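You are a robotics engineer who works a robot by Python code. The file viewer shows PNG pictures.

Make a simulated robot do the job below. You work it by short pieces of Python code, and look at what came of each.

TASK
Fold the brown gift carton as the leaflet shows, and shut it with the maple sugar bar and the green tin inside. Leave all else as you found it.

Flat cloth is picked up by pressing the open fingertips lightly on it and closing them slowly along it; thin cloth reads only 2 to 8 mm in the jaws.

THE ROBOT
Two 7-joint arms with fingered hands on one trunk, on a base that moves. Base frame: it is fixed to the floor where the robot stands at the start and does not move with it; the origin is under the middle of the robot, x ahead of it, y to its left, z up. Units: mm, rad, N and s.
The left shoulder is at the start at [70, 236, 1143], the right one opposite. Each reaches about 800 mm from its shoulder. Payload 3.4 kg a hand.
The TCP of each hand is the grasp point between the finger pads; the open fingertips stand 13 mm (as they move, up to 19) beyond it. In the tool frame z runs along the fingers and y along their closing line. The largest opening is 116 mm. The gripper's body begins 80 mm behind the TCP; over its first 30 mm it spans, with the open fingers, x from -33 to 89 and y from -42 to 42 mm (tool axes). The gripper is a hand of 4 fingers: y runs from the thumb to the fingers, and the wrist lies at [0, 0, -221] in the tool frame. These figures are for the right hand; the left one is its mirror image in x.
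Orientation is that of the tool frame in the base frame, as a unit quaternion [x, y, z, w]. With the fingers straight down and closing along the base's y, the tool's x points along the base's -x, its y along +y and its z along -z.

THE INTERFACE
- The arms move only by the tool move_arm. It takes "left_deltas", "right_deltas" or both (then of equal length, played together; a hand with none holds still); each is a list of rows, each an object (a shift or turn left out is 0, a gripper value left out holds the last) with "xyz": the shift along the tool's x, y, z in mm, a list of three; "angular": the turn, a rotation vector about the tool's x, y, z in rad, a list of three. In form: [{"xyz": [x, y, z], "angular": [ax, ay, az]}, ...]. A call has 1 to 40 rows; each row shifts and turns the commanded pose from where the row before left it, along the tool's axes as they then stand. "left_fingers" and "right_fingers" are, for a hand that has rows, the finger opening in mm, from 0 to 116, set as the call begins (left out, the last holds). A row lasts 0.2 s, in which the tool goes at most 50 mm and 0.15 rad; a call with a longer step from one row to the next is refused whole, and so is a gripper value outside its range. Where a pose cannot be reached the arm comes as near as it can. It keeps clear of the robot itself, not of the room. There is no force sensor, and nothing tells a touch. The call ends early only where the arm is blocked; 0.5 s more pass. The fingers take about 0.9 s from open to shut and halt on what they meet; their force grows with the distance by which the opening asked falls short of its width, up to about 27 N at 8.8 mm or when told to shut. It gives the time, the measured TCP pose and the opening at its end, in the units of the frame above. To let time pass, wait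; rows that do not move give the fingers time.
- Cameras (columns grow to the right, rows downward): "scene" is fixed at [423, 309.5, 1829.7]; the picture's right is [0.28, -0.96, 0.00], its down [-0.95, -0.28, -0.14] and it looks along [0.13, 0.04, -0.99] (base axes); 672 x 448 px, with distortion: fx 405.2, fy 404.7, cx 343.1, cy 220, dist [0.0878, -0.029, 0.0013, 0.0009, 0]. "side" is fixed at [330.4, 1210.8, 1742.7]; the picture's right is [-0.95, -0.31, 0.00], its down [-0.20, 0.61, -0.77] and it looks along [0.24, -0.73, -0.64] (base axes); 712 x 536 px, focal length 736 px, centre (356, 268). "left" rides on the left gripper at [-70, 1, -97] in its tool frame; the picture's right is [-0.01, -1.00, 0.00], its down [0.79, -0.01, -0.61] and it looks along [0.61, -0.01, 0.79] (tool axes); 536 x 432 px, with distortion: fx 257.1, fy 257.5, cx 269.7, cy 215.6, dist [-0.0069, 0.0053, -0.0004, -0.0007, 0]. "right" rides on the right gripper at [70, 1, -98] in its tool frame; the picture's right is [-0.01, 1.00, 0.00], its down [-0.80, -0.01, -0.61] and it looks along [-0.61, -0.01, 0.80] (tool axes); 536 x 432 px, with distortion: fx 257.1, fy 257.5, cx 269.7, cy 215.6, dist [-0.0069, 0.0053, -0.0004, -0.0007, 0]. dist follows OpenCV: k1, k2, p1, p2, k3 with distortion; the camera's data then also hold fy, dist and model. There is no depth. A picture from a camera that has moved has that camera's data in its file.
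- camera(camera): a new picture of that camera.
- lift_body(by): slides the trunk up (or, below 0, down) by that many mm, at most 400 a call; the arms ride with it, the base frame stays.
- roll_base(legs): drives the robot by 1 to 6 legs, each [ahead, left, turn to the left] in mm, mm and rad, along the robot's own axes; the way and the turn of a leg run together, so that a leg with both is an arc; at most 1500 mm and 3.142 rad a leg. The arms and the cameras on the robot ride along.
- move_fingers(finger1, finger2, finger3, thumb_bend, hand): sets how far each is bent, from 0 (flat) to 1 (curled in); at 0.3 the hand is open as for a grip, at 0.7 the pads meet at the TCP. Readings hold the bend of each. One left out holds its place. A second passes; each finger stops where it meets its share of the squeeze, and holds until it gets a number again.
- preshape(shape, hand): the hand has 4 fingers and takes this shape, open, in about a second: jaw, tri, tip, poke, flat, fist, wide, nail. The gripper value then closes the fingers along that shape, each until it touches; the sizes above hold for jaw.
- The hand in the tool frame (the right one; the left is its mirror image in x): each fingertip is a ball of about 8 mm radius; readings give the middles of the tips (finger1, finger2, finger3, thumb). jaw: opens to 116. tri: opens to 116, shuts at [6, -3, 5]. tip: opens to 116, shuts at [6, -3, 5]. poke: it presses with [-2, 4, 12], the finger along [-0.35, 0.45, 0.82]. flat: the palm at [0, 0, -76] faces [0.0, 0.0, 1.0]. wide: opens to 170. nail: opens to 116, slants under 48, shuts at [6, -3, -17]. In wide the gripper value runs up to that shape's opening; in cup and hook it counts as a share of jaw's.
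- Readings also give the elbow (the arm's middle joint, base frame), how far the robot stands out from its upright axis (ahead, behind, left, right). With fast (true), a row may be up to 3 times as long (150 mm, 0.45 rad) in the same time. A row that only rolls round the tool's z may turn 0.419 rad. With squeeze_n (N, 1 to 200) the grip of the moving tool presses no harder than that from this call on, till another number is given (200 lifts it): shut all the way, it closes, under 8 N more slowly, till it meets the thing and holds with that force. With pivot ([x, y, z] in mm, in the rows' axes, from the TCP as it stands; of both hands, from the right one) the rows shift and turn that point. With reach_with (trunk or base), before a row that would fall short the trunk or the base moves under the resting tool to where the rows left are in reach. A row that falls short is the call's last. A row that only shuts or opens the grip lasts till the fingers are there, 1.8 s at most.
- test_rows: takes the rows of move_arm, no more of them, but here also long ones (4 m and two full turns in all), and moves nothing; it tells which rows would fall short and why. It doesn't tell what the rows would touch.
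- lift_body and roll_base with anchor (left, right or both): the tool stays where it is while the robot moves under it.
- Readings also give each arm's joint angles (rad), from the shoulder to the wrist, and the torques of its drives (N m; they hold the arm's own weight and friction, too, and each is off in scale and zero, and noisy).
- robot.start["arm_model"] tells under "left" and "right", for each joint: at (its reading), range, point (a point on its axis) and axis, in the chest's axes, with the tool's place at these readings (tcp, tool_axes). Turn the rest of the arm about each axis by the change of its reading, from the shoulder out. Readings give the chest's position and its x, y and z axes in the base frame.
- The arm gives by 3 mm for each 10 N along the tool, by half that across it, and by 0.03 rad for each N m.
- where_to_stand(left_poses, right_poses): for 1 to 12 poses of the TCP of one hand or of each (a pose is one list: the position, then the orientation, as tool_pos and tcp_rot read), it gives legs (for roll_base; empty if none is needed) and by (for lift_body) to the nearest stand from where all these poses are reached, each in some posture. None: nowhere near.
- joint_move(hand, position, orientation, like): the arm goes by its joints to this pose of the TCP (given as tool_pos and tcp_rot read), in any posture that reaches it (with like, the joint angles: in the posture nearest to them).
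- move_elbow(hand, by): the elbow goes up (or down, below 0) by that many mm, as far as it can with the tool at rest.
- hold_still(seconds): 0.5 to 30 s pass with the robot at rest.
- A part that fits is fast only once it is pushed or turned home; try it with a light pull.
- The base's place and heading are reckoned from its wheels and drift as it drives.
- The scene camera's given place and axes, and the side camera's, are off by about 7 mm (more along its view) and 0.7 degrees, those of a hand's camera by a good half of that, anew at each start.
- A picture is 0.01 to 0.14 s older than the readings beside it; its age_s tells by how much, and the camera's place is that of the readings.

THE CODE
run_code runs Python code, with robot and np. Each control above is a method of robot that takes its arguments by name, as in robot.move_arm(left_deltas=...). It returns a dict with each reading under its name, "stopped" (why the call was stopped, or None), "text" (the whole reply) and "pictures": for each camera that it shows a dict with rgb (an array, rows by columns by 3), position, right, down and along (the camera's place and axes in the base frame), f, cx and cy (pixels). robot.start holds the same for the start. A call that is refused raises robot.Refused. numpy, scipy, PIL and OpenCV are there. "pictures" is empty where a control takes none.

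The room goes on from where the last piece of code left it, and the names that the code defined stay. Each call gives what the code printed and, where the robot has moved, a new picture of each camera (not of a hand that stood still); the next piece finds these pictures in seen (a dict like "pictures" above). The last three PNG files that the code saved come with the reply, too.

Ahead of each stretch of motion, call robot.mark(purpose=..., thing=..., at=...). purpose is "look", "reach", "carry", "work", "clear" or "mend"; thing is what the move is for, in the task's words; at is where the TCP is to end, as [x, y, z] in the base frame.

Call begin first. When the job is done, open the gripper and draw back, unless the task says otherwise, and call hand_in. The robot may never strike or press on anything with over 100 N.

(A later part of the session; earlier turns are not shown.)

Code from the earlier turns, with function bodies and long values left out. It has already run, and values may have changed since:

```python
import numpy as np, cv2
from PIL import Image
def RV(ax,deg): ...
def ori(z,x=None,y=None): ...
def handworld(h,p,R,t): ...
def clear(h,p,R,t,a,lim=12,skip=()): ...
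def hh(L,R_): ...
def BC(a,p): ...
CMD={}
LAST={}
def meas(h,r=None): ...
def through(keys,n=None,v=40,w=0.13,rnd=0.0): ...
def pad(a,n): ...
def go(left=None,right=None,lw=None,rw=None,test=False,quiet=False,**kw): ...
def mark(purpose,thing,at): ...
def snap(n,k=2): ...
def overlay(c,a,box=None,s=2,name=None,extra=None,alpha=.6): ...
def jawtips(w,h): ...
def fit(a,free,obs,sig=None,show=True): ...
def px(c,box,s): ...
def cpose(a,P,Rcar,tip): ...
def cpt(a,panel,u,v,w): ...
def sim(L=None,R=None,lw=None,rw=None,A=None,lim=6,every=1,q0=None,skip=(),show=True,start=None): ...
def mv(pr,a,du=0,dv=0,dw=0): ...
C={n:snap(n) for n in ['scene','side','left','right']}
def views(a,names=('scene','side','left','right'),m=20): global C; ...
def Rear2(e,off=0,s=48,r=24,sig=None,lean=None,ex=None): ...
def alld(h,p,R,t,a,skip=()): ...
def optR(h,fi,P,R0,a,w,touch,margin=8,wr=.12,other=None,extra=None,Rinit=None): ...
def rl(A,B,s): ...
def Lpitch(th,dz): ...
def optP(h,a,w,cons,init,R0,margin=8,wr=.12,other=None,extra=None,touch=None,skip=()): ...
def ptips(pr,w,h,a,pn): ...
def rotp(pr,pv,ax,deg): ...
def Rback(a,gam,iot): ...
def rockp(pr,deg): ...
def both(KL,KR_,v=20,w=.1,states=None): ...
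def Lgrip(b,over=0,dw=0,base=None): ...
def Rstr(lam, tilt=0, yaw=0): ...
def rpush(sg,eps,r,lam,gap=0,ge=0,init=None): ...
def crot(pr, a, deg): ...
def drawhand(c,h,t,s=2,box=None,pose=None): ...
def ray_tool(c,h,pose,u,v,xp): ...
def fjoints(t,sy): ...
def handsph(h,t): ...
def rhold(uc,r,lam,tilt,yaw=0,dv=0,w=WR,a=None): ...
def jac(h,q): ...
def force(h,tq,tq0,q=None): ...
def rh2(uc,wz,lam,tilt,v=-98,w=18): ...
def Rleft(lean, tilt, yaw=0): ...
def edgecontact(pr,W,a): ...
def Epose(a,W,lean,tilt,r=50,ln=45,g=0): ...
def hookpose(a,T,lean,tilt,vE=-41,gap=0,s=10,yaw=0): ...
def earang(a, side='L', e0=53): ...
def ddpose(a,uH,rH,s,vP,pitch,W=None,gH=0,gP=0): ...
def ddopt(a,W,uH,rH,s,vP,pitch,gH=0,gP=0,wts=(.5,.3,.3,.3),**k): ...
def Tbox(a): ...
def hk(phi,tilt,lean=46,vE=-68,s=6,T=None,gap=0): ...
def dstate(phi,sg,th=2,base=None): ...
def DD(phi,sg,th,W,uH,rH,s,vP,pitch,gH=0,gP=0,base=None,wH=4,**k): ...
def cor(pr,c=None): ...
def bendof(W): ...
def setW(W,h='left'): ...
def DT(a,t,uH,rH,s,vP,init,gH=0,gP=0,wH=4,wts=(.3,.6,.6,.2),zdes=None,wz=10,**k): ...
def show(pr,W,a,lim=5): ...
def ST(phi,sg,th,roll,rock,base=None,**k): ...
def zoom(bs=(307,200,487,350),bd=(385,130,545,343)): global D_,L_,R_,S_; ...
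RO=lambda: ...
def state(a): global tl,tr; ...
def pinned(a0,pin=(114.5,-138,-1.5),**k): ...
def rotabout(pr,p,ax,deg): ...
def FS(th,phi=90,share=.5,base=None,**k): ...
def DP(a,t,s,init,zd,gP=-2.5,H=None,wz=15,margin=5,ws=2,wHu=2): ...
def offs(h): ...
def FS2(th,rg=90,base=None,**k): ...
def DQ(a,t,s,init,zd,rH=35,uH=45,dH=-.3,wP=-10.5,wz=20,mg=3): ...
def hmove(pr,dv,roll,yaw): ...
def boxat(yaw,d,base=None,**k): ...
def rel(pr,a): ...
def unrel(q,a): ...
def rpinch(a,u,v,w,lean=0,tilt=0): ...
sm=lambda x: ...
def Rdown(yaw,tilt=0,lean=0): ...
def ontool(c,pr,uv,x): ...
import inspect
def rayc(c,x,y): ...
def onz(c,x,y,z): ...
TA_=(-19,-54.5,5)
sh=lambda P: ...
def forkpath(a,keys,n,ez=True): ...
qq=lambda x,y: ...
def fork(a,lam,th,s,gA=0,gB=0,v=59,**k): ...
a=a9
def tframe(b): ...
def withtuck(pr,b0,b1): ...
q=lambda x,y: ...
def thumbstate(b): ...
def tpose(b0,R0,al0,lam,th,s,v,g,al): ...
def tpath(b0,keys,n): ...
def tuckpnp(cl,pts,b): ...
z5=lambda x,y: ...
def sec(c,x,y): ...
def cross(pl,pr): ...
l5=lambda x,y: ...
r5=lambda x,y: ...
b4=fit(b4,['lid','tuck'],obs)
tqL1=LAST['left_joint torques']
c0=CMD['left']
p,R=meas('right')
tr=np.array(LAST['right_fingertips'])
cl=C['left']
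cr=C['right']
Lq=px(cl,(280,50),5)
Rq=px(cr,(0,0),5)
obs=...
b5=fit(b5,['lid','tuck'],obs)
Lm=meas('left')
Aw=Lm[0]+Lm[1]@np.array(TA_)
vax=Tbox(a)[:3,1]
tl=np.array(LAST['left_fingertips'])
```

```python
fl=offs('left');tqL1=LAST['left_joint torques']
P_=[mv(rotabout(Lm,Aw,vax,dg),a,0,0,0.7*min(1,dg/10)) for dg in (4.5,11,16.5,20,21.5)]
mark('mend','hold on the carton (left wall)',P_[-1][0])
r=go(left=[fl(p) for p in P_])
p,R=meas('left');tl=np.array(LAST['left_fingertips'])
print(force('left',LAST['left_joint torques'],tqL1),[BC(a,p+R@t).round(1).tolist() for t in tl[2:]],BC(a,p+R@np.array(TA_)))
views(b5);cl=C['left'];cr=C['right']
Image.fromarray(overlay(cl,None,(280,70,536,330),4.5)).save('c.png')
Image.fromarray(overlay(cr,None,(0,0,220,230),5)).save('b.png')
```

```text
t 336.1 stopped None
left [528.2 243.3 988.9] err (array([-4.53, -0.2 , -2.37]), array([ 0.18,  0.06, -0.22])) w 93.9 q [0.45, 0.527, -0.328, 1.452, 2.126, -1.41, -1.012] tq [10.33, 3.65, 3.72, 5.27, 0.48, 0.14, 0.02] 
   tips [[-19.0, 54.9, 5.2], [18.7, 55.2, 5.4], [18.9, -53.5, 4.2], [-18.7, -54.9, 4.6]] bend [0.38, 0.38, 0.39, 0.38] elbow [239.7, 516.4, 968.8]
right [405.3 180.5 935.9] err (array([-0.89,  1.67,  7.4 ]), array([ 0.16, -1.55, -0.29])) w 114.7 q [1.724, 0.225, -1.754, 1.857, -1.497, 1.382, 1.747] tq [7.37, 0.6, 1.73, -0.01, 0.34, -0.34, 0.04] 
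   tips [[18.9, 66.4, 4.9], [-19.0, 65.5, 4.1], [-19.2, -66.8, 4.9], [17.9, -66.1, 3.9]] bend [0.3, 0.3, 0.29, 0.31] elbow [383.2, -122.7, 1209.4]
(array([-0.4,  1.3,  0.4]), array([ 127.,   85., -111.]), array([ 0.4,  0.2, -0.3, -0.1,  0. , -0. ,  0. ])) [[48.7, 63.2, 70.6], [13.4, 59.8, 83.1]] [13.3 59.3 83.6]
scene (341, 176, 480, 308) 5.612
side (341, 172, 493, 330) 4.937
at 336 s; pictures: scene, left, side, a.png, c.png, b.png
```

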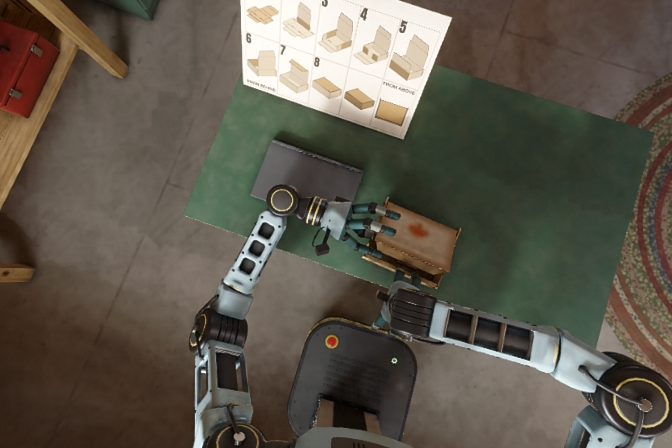

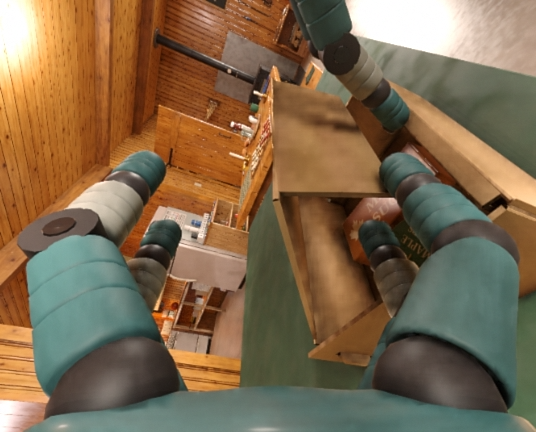

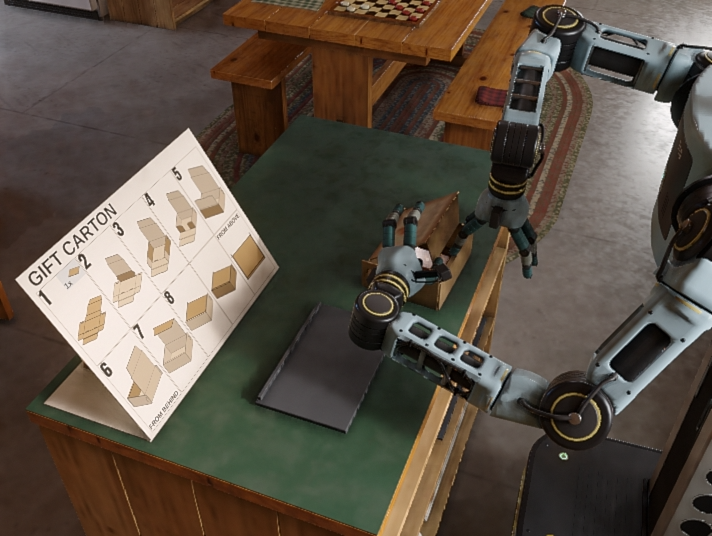

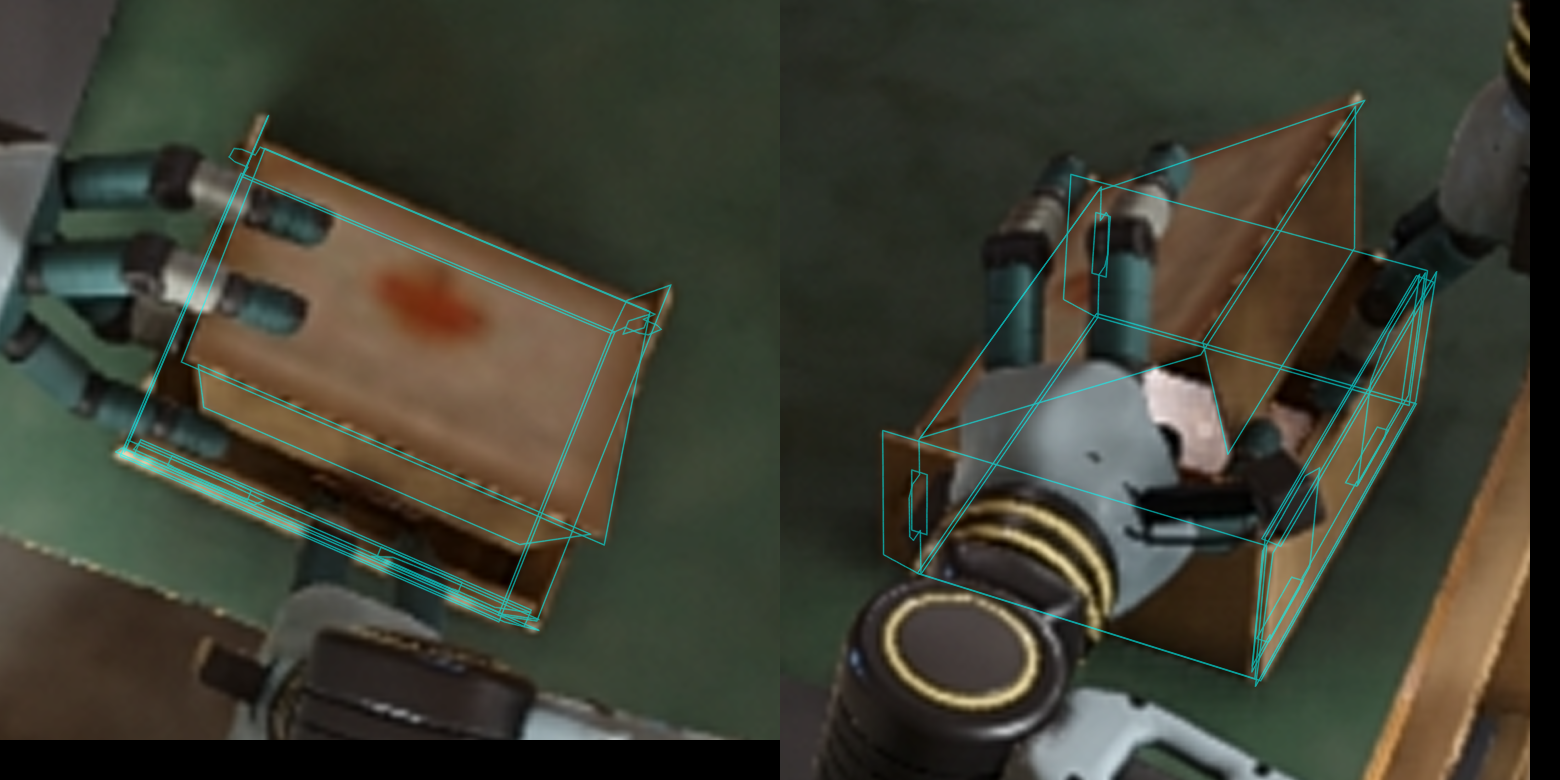

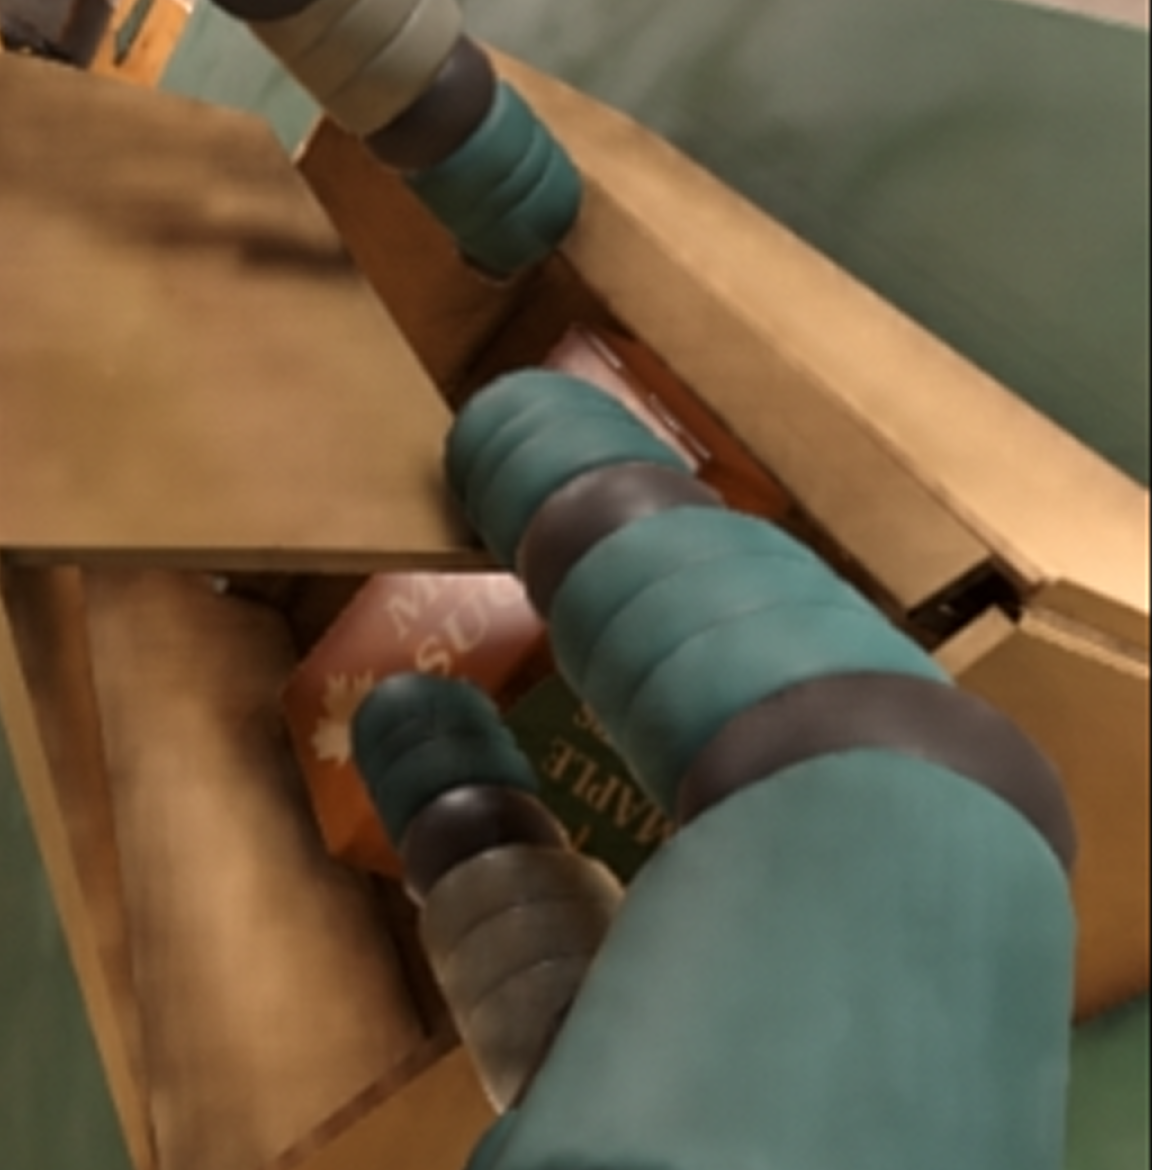

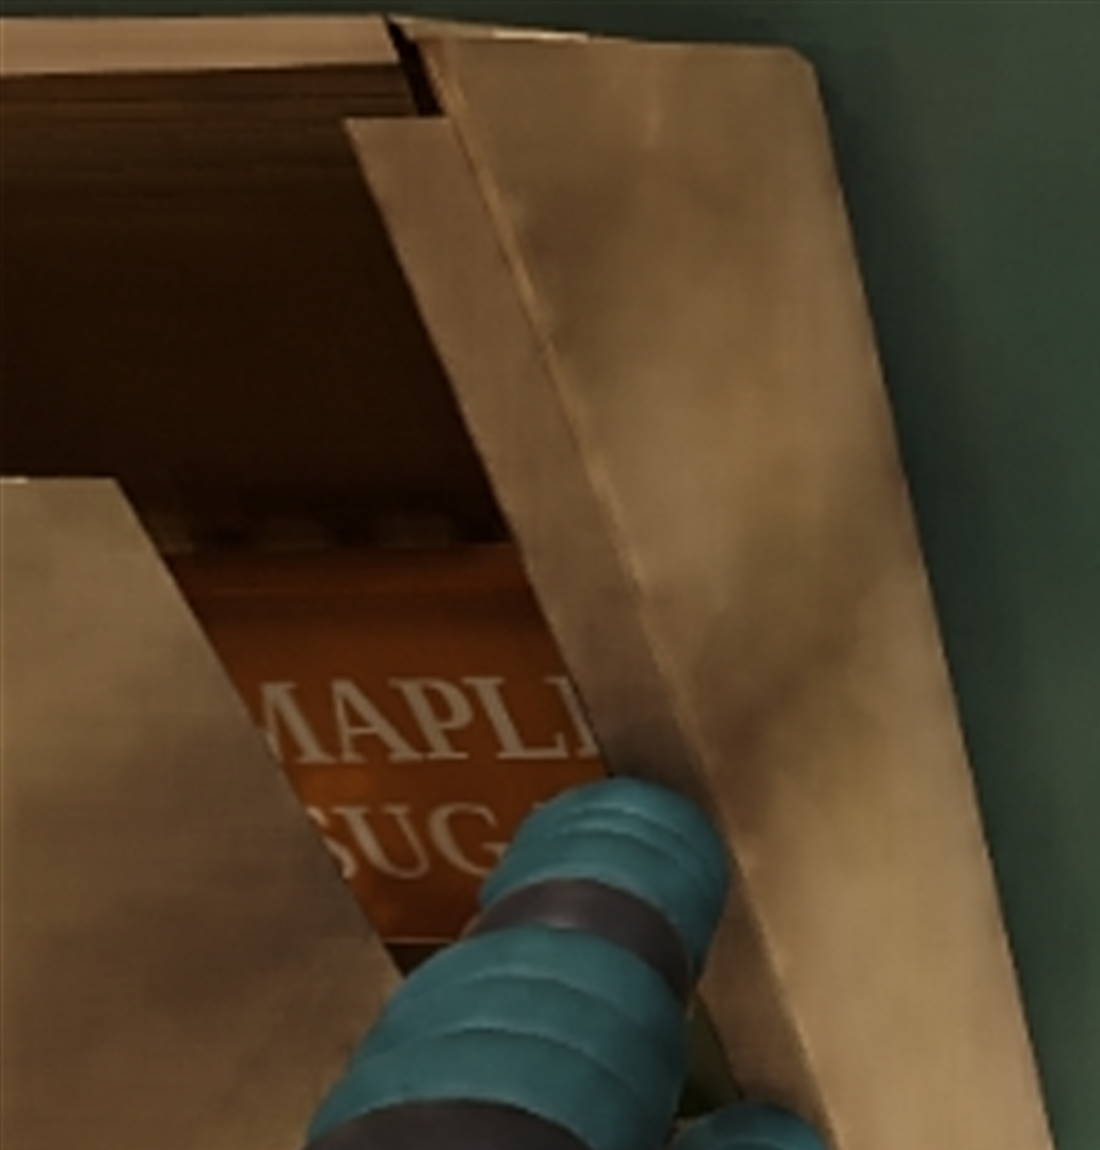

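```python
tqL2=LAST['left_joint torques']
P_=[mv(rotabout(Lm,Aw,vax,dg),a,0,0,1.0) for dg in (24.5,27.5)]
r=go(left=[fl(p) for p in P_])
p,R=meas('left');tl=np.array(LAST['left_fingertips'])
print(force('left',LAST['left_joint torques'],tqL2),[BC(a,p+R@t).round(1).tolist() for t in tl[2:]],BC(a,p+R@np.array(TA_)))
cl0=cl;cl=snap('left');cr=snap('right')
Image.fromarray(np.hstack([overlay(cl0,None,(300,150,480,380),4.2),overlay(cl,None,(300,150,480,380),4.2)])).save('c.png')
Image.fromarray(overlay(cr,None,(0,0,220,230),3)).save('b.png')
```

```text
t 337.0 stopped None
left [532.1 243.5 988.4] err (array([-4.96,  0.57,  0.97]), array([ 0.17, -0.09, -0.26])) w 93.6 q [0.48, 0.524, -0.351, 1.417, 2.126, -1.417, -0.923] tq [9.61, 3.94, 2.43, 3.78, -0.31, 0.11, -0.02] 
   tips [[-19.0, 54.9, 5.2], [18.7, 55.2, 5.4], [18.7, -51.7, 5.3], [-18.7, -54.9, 4.6]] bend [0.38, 0.38, 0.4, 0.38] elbow [248.6, 513.6, 969.2]
right [405.3 180.7 935.8] err (array([-0.89,  1.87,  7.3 ]), array([ 0.  , -1.54, -0.13])) w 115.7 q [1.724, 0.222, -1.756, 1.854, -1.496, 1.384, 1.745] tq [7.13, -0.16, 1.88, -0.45, 0.49, -0.12, 0.01] 
   tips [[18.9, 66.4, 4.9], [-19.0, 65.5, 4.1], [-18.5, -65.6, 4.1], [19.2, -66.2, 5.2]] bend [0.3, 0.3, 0.3, 0.26] elbow [376.0, -118.9, 1210.4]
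(array([ 1.7, -0.3, -3.9]), array([ -46.,  -23., -228.]), array([ 0.6, -0. , -0.4, -0.4,  0. , -0. , -0. ])) [[47.5, 62.9, 72.2], [12.9, 60.5, 86.6]] [12.8 60.1 87.1]
at 337 s; pictures: scene, left, side, c.png, b.png
```

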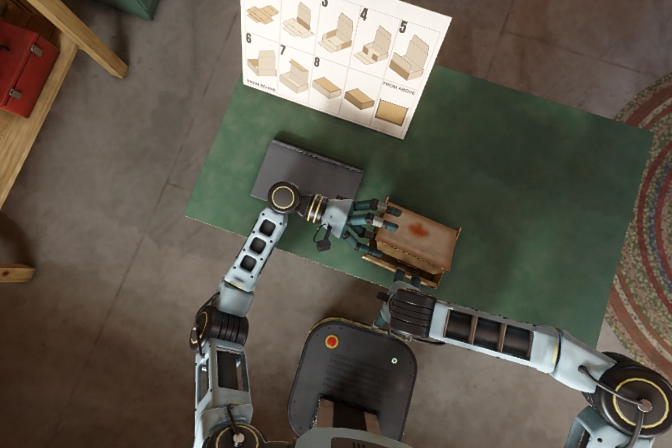

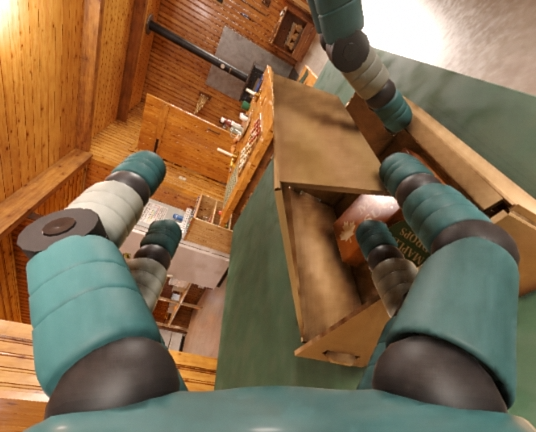

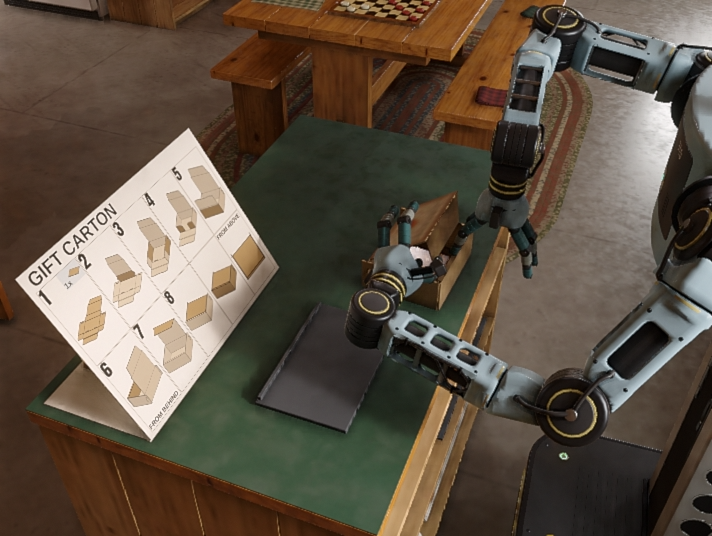

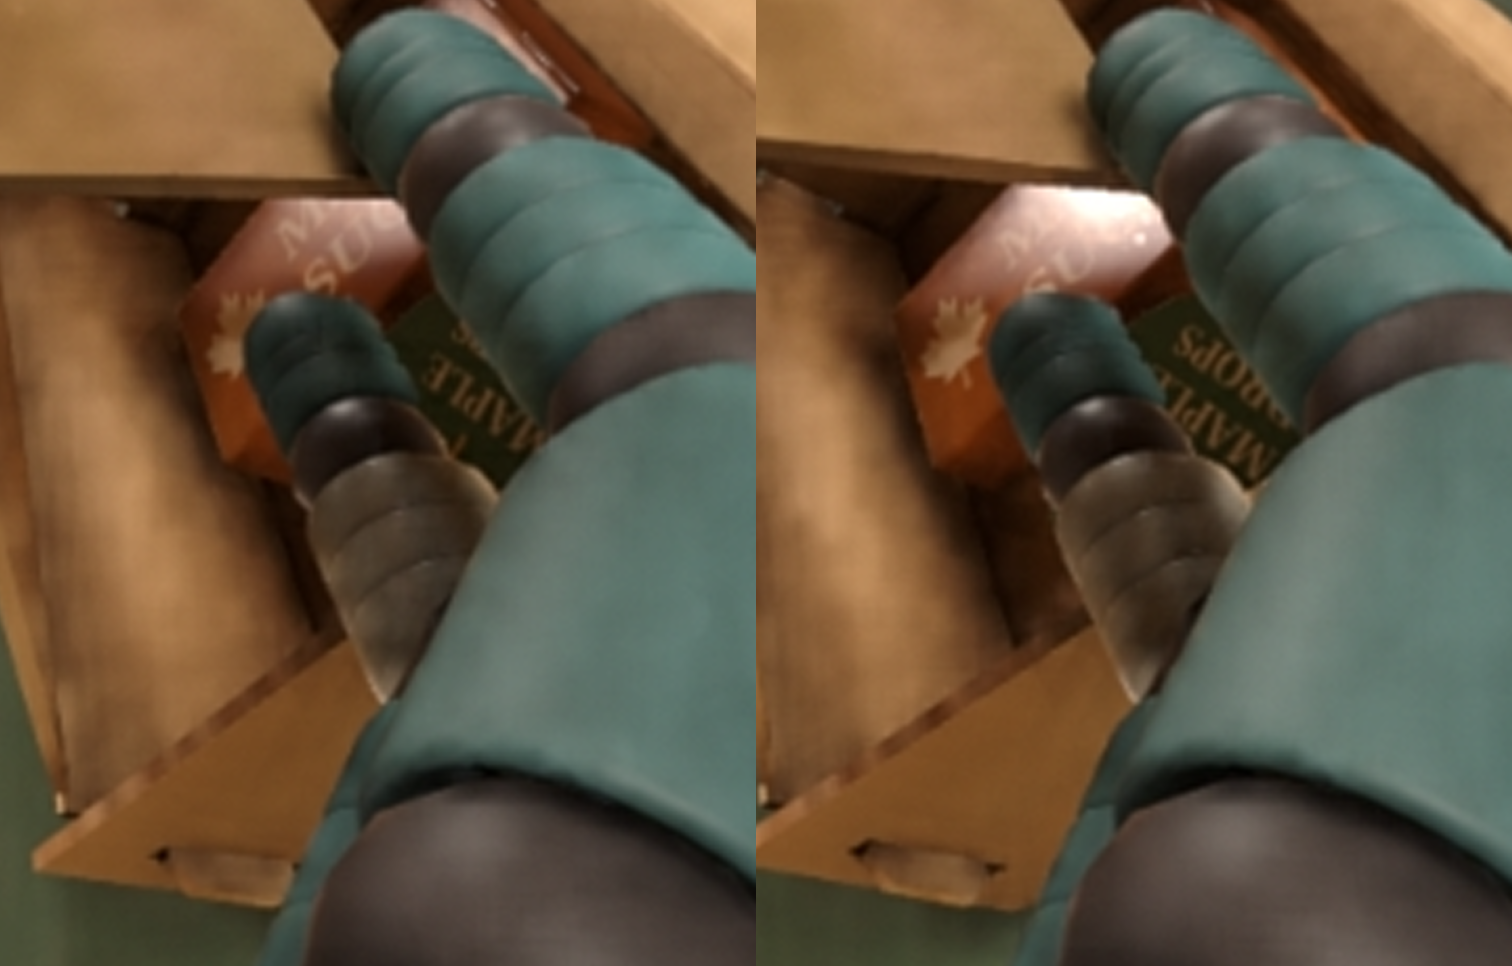

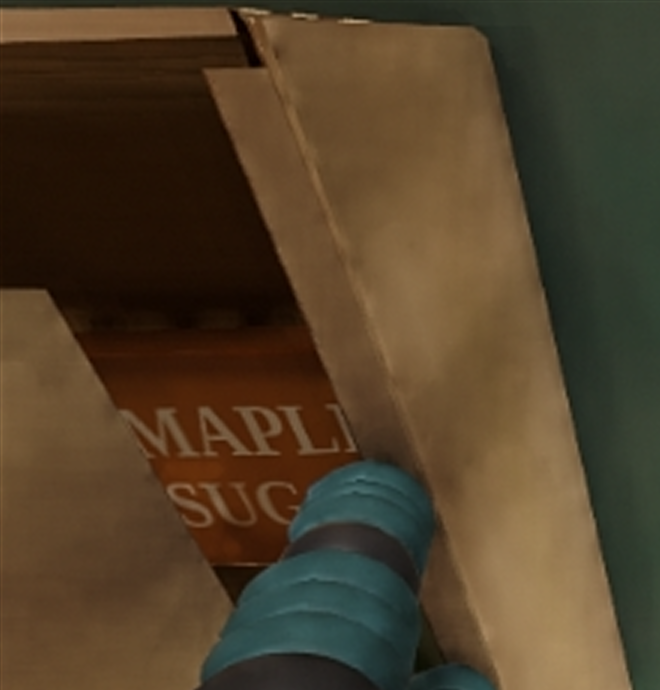

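```python
cd=snap('side');cs=snap('scene')
Rq=px(cr,(0,0),3)
b6=fit(b5,['lid','tuck'],[Rq(('tuck',372,-66,-3),48,290),px(cl,(0,0),1)(('tuck',318,-77,-3),274,80),px(cl,(0,0),1)(('tuck',318,77,-3),281,181.5)]);print(cpt(b6,'tuck',372,0,-3),thumbstate(b6))
def lidtip(b,rho,v,gap=0): return cpt(b,'lid',194+rho,v,-11-gap)
def rlid(b,rho,v,gap=0,tilt=0):
    R=RV((0,1,0),tilt)@ori((0,0,-1),y=(-1,0,0));return cpose(b,lidtip(b,rho,v,gap),R,(0,-66,5))
rt=lambda u,v,w:cpose(a,(u,v,w),ori((0,0,-1),y=(-1,0,0)),(0,-66,5))
print(lidtip(b6,106,0,0),lidtip(b6,106,0,6),cpt(b6,'lid',317.5,0,-3))
e_free=np.array([-0.8,1.3,2.7])
cm=lambda pr:(pr[0]-e_free,pr[1])
c0=CMD['right'];print(BC(a,c0[0]+e_free+c0[1]@np.array([0,-66,5])))
start=[(c0[0]+[0,0,d],c0[1]) for d in (3.5,8,16)]
keys=[start[-1],cm(rt(0,-15,140)),cm(rt(30,-17,170)),cm(rlid(b6,106,-18,6))]
PR_=start+through(keys,v=26,rnd=22)
print(len(PR_))
Lm=meas('left');sim(L=[Lm]*len(PR_),R=[(p+e_free,R) for p,R in PR_],lw=93,rw=116,A=b6,lim=14,skip=('sL',))
print([hh((*Lm,jawtips(93,'left')),(p+e_free,R,jawtips(116,'right')))[0] for p,R in PR_])
```

```text
{'lid': '56.2+-1.4', 'tuck': '118.1+-4.4'} cam shifts [ 0.1  0.8  0.1  5.5 -0.5 -1.9]
[(('tuck', 372, -66, -3), [-0.0, -0.1]), (('tuck', 318, -77, -3), [0.4, -5.5]), (('tuck', 318, 77, -3), [-0.2, 0.2])]
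[22.8  0.  80.6] (np.float64(49.30000000000001), np.float64(60.1), np.float64(2.6999999999999993), np.float64(69.88741171092452))
[ 52.2   0.  131.6] [ 55.7   0.  136.5] [ 33.3   0.  135.2]
[  3.  -12.7  64.7]
9
 0 L q[0.5 0.5 -0.4 1.4 2.1 -1.4 -0.9] ['tuck:f4t 3.7(out)'] R q[1.7 0.2 -1.7 1.8 -1.5 1.4 1.7] ['front:f4t -0.1(in)', 'ridge:f4t -3.7(out)', 'inner:f4t -3.7(in)', 'eR:f4t 3.2(in)']
 1 L q[0.5 0.5 -0.4 1.4 2.1 -1.4 -0.9] ['tuck:f4t 3.7(out)'] R q[1.7 0.2 -1.7 1.8 -1.5 1.4 1.7] ['tuck:f3t 13.8(out)', 'front:f4t 3.5(in)', 'ridge:f4t 0.8(out)', 'inner:f4t 0.8(in)', 'eR:f4t 7.0(in)']
 2 L q[0.5 0.5 -0.4 1.4 2.1 -1.4 -0.9] ['tuck:f4t 3.7(out)'] R q[1.7 0.2 -1.7 1.8 -1.4 1.4 1.7] ['tuck:f4t 12.7(out)', 'front:f4t 10.8(in)', 'ridge:f4t 8.8(out)', 'inner:f4t 8.8(in)', 'eR:f4t 13.9(in)']
 3 L q[0.5 0.5 -0.4 1.4 2.1 -1.4 -0.9] ['tuck:f4t 3.7(out)'] R q[1.7 0.2 -1.7 1.8 -1.4 1.4 1.7] []
 4 L q[0.5 0.5 -0.4 1.4 2.1 -1.4 -0.9] ['tuck:f4t 3.7(out)'] R q[1.8 0.2 -1.7 1.8 -1.4 1.5 1.7] []
 5 L q[0.5 0.5 -0.4 1.4 2.1 -1.4 -0.9] ['tuck:f4t 3.7(out)'] R q[1.8 0.2 -1.6 1.8 -1.3 1.5 1.6] ['lid:f4t 7.3(in)', 'tuck:f4t 7.3(out)']
 6 L q[0.5 0.5 -0.4 1.4 2.1 -1.4 -0.9] ['tuck:f4t 3.7(out)'] R q[1.8 0.2 -1.6 1.7 -1.3 1.6 1.6] ['lid:f3t 11.3(out)', 'tuck:f3t 11.3(out)']
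 7 L q[0.5 0.5 -0.4 1.4 2.1 -1.4 -0.9] ['tuck:f4t 3.7(out)'] R q[1.8 0.2 -1.6 1.7 -1.3 1.5 1.5] ['lid:f3t 10.5(out)', 'tuck:f3t 11.6(in)']
 8 L q[0.5 0.5 -0.4 1.4 2.1 -1.4 -0.9] ['tuck:f4t 3.7(out)'] R q[1.8 0.2 -1.7 1.6 -1.4 1.5 1.5] ['lid:f3t 7.0(out)']
[39.0, 39.0, 38.9, 39.5, 47.6, 58.6, 54.1, 46.5, 44.6]
at 337 s; pictures: none, as the robot has not moved
```

```python
keys=[start[-1],cm(rt(-3,-15,152)),cm(rt(30,-17,180)),cm(rlid(b6,106,-18,7))]
PR_=start+through(keys,v=28,rnd=22)
sim(R=[(p+e_free,R) for p,R in PR_[3:]],rw=116,A=b6,lim=16)
c0=CMD['left'];PL_=pad([(c0[0]+[-0.8,0,-0.8],c0[1]),(c0[0]+[-1.8,0,-1.3],c0[1])],len(PR_))
mark('reach','lid of the carton',rlid(b6,106,-18,0)[0])
tqL3=LAST['left_joint torques']
r=go(left=PL_,right=PR_)
tqR0=LAST['right_joint torques']
p,R=meas('left');tl=np.array(LAST['left_fingertips'])
print(force('left',LAST['left_joint torques'],tqL2),[BC(a,p+R@t).round(1).tolist() for t in tl[2:]])
views(b6)
```

```text
0 R q[1.8 0.2 -1.7 1.8 -1.4 1.4 1.7] ['tuck:f4t 15.4(out)']
 1 R q[1.8 0.2 -1.7 1.8 -1.4 1.5 1.7] []
 2 R q[1.8 0.2 -1.6 1.8 -1.3 1.5 1.6] ['lid:f3t 10.1(in)', 'tuck:f4t 10.1(out)']
 3 R q[1.8 0.2 -1.6 1.7 -1.3 1.6 1.6] []
 4 R q[1.8 0.2 -1.6 1.7 -1.3 1.6 1.5] ['lid:f3t 13.1(out)', 'tuck:f4t 13.9(in)']
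 5 R q[1.8 0.2 -1.6 1.6 -1.4 1.5 1.5] ['lid:f3t 8.0(out)', 'tuck:f3d 15.2(in)']
t 339.4 stopped None
left [532.2 242.2 988.2] err (array([-3.06, -0.73,  2.07]), array([ 0.24, -0.42, -0.28])) w 93.8 q [0.476, 0.531, -0.347, 1.433, 2.126, -1.412, -0.92] tq [6.5, 4.0, 0.74, 2.57, -1.13, -1.06, 0.16] 
   tips [[-19.0, 54.9, 5.2], [18.7, 55.2, 5.4], [18.7, -52.4, 5.3], [-17.7, -54.3, 5.0]] bend [0.38, 0.38, 0.39, 0.38] elbow [245.2, 513.8, 967.4]
right [ 458.3  167.3 1004.6] err (array([0.02, 0.56, 3.5 ]), array([-0.1 , -0.24, -0.08])) w 115.4 q [1.812, 0.251, -1.66, 1.665, -1.347, 1.522, 1.531] tq [13.09, 1.29, 6.97, -1.08, -0.37, -0.06, 0.05] 
   tips [[18.9, 66.4, 4.9], [-19.0, 65.5, 4.1], [-18.8, -64.4, 5.0], [17.2, -66.0, 5.3]] bend [0.3, 0.3, 0.3, 0.29] elbow [375.8, -126.9, 1233.4]
(array([-2.1,  0.7, -9.1]), array([-172.,  166., -320.]), array([ 0.6, -0.6, -0. , -0.7,  0. , -0.1, -0. ])) [[47.7, 61.7, 71.4], [14.6, 59.0, 86.2]]
scene (341, 176, 480, 308) 5.612
side (341, 172, 493, 330) 4.937
at 339 s; pictures: scene, right, side, a.png, b.png
```

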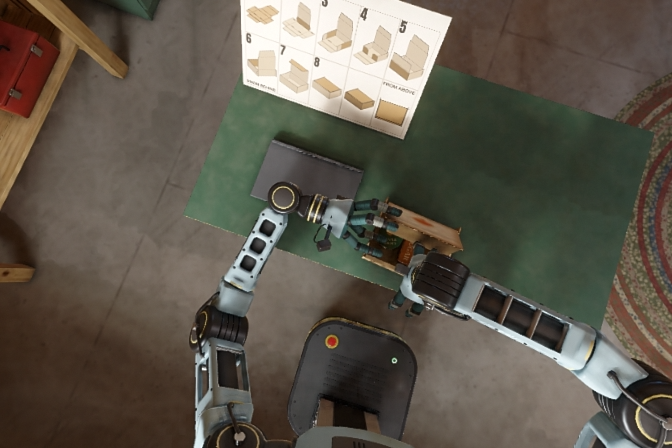

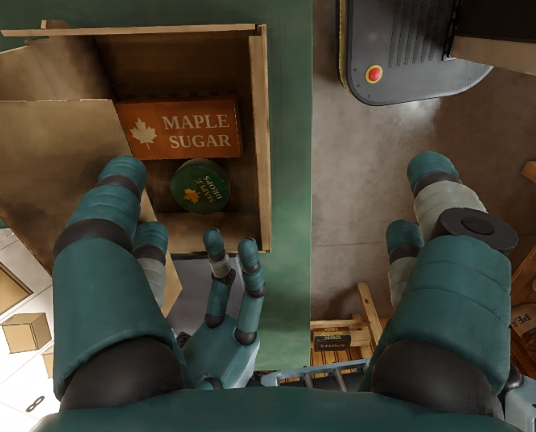

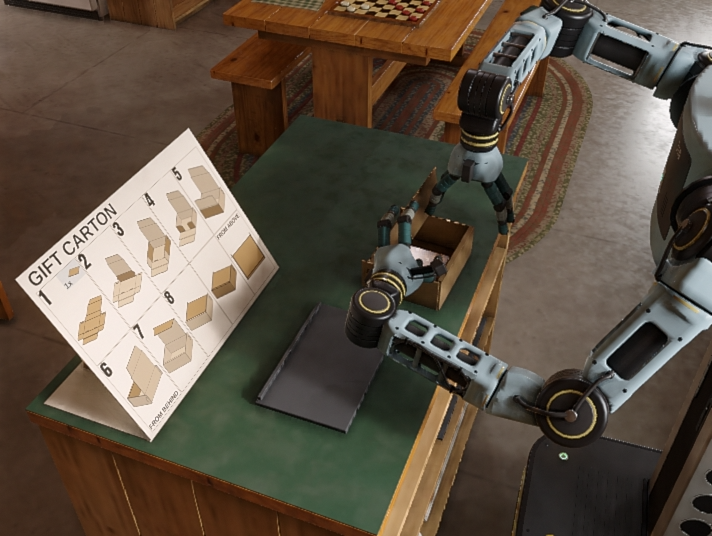

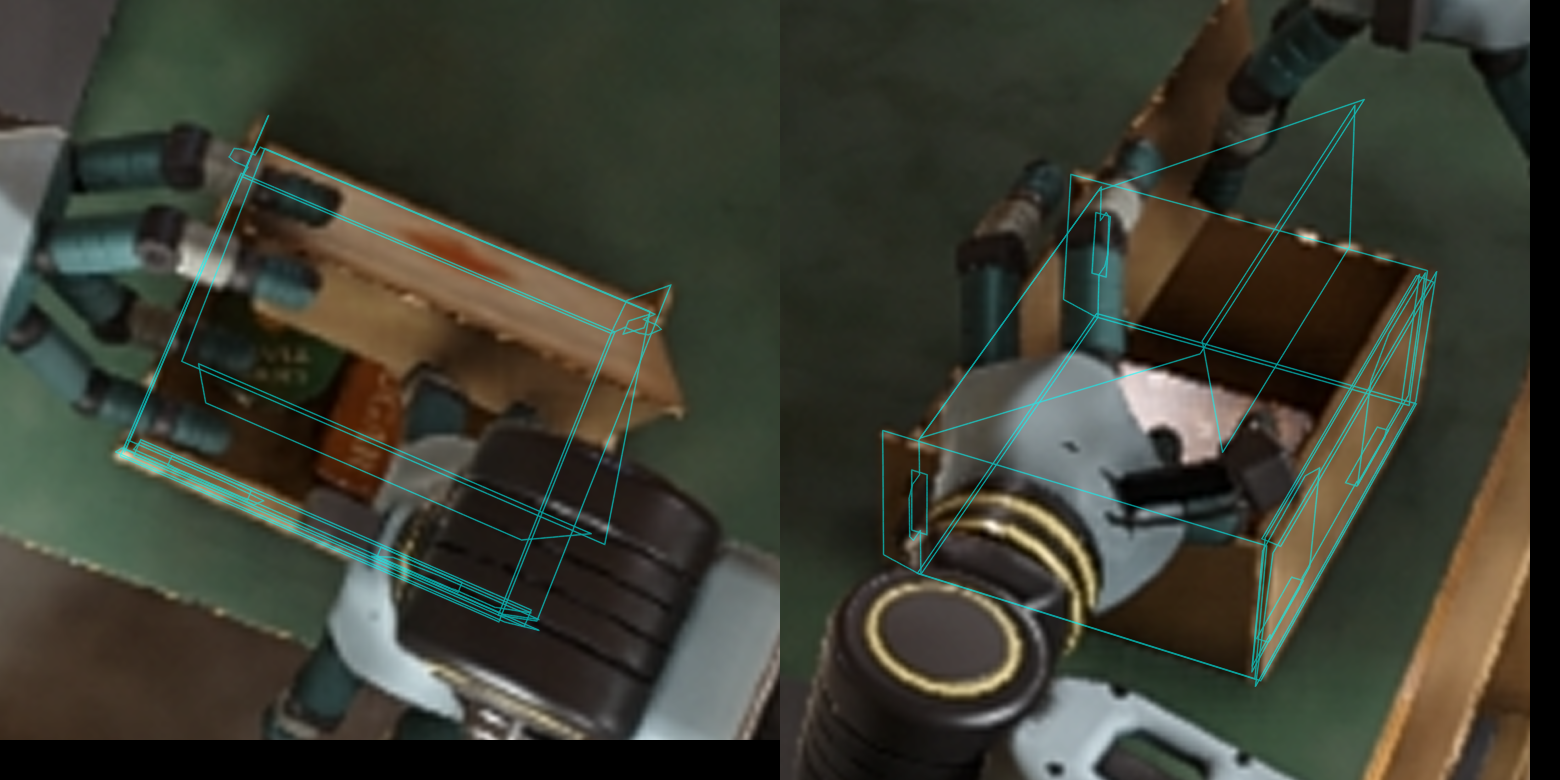

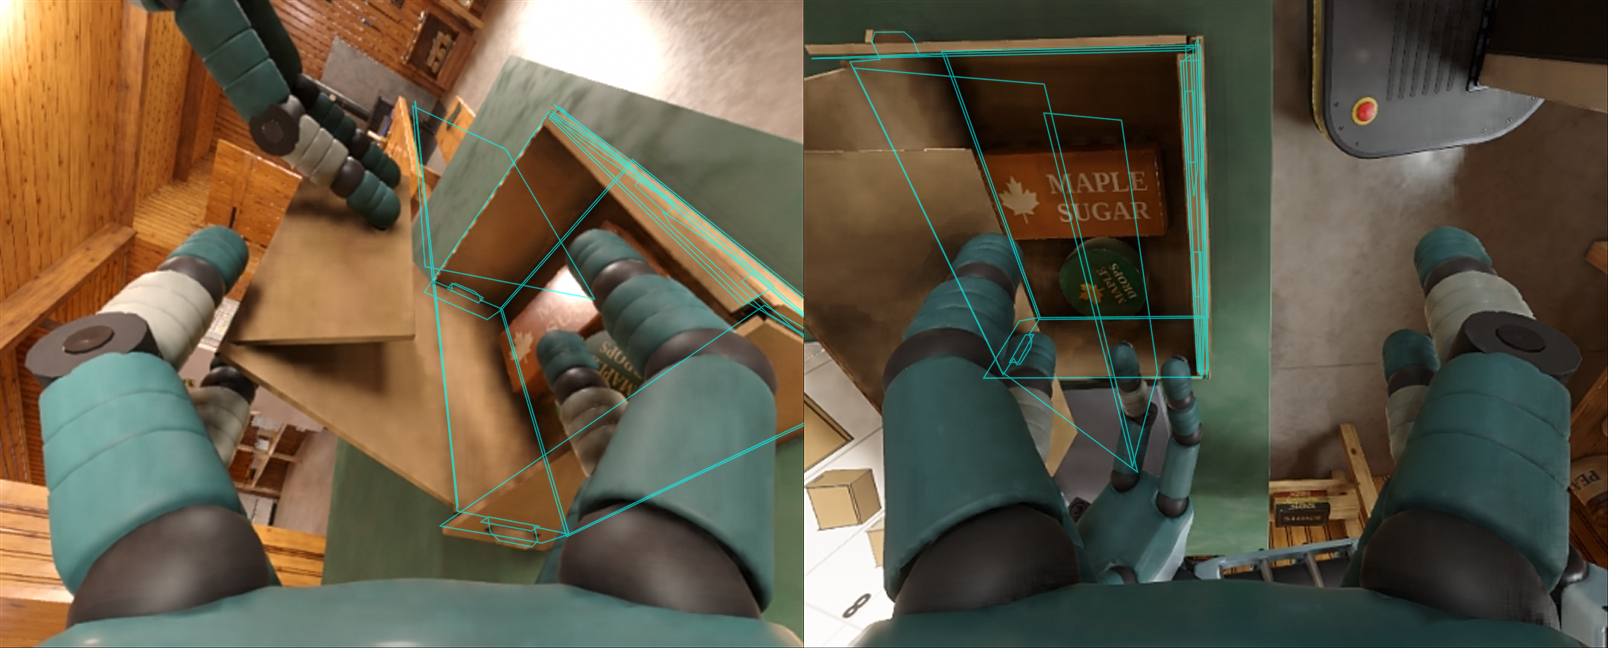

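```python
zoom((335,180,485,305),(345,150,495,330))
cl=C['left'];cr=C['right']
Image.fromarray(np.hstack([overlay(cl,None,(90,0,400,380),2.8),overlay(cr,None,(0,0,280,380),2.8)])).save('b.png')
```

```text
at 339 s; pictures: a.png, b.png
```

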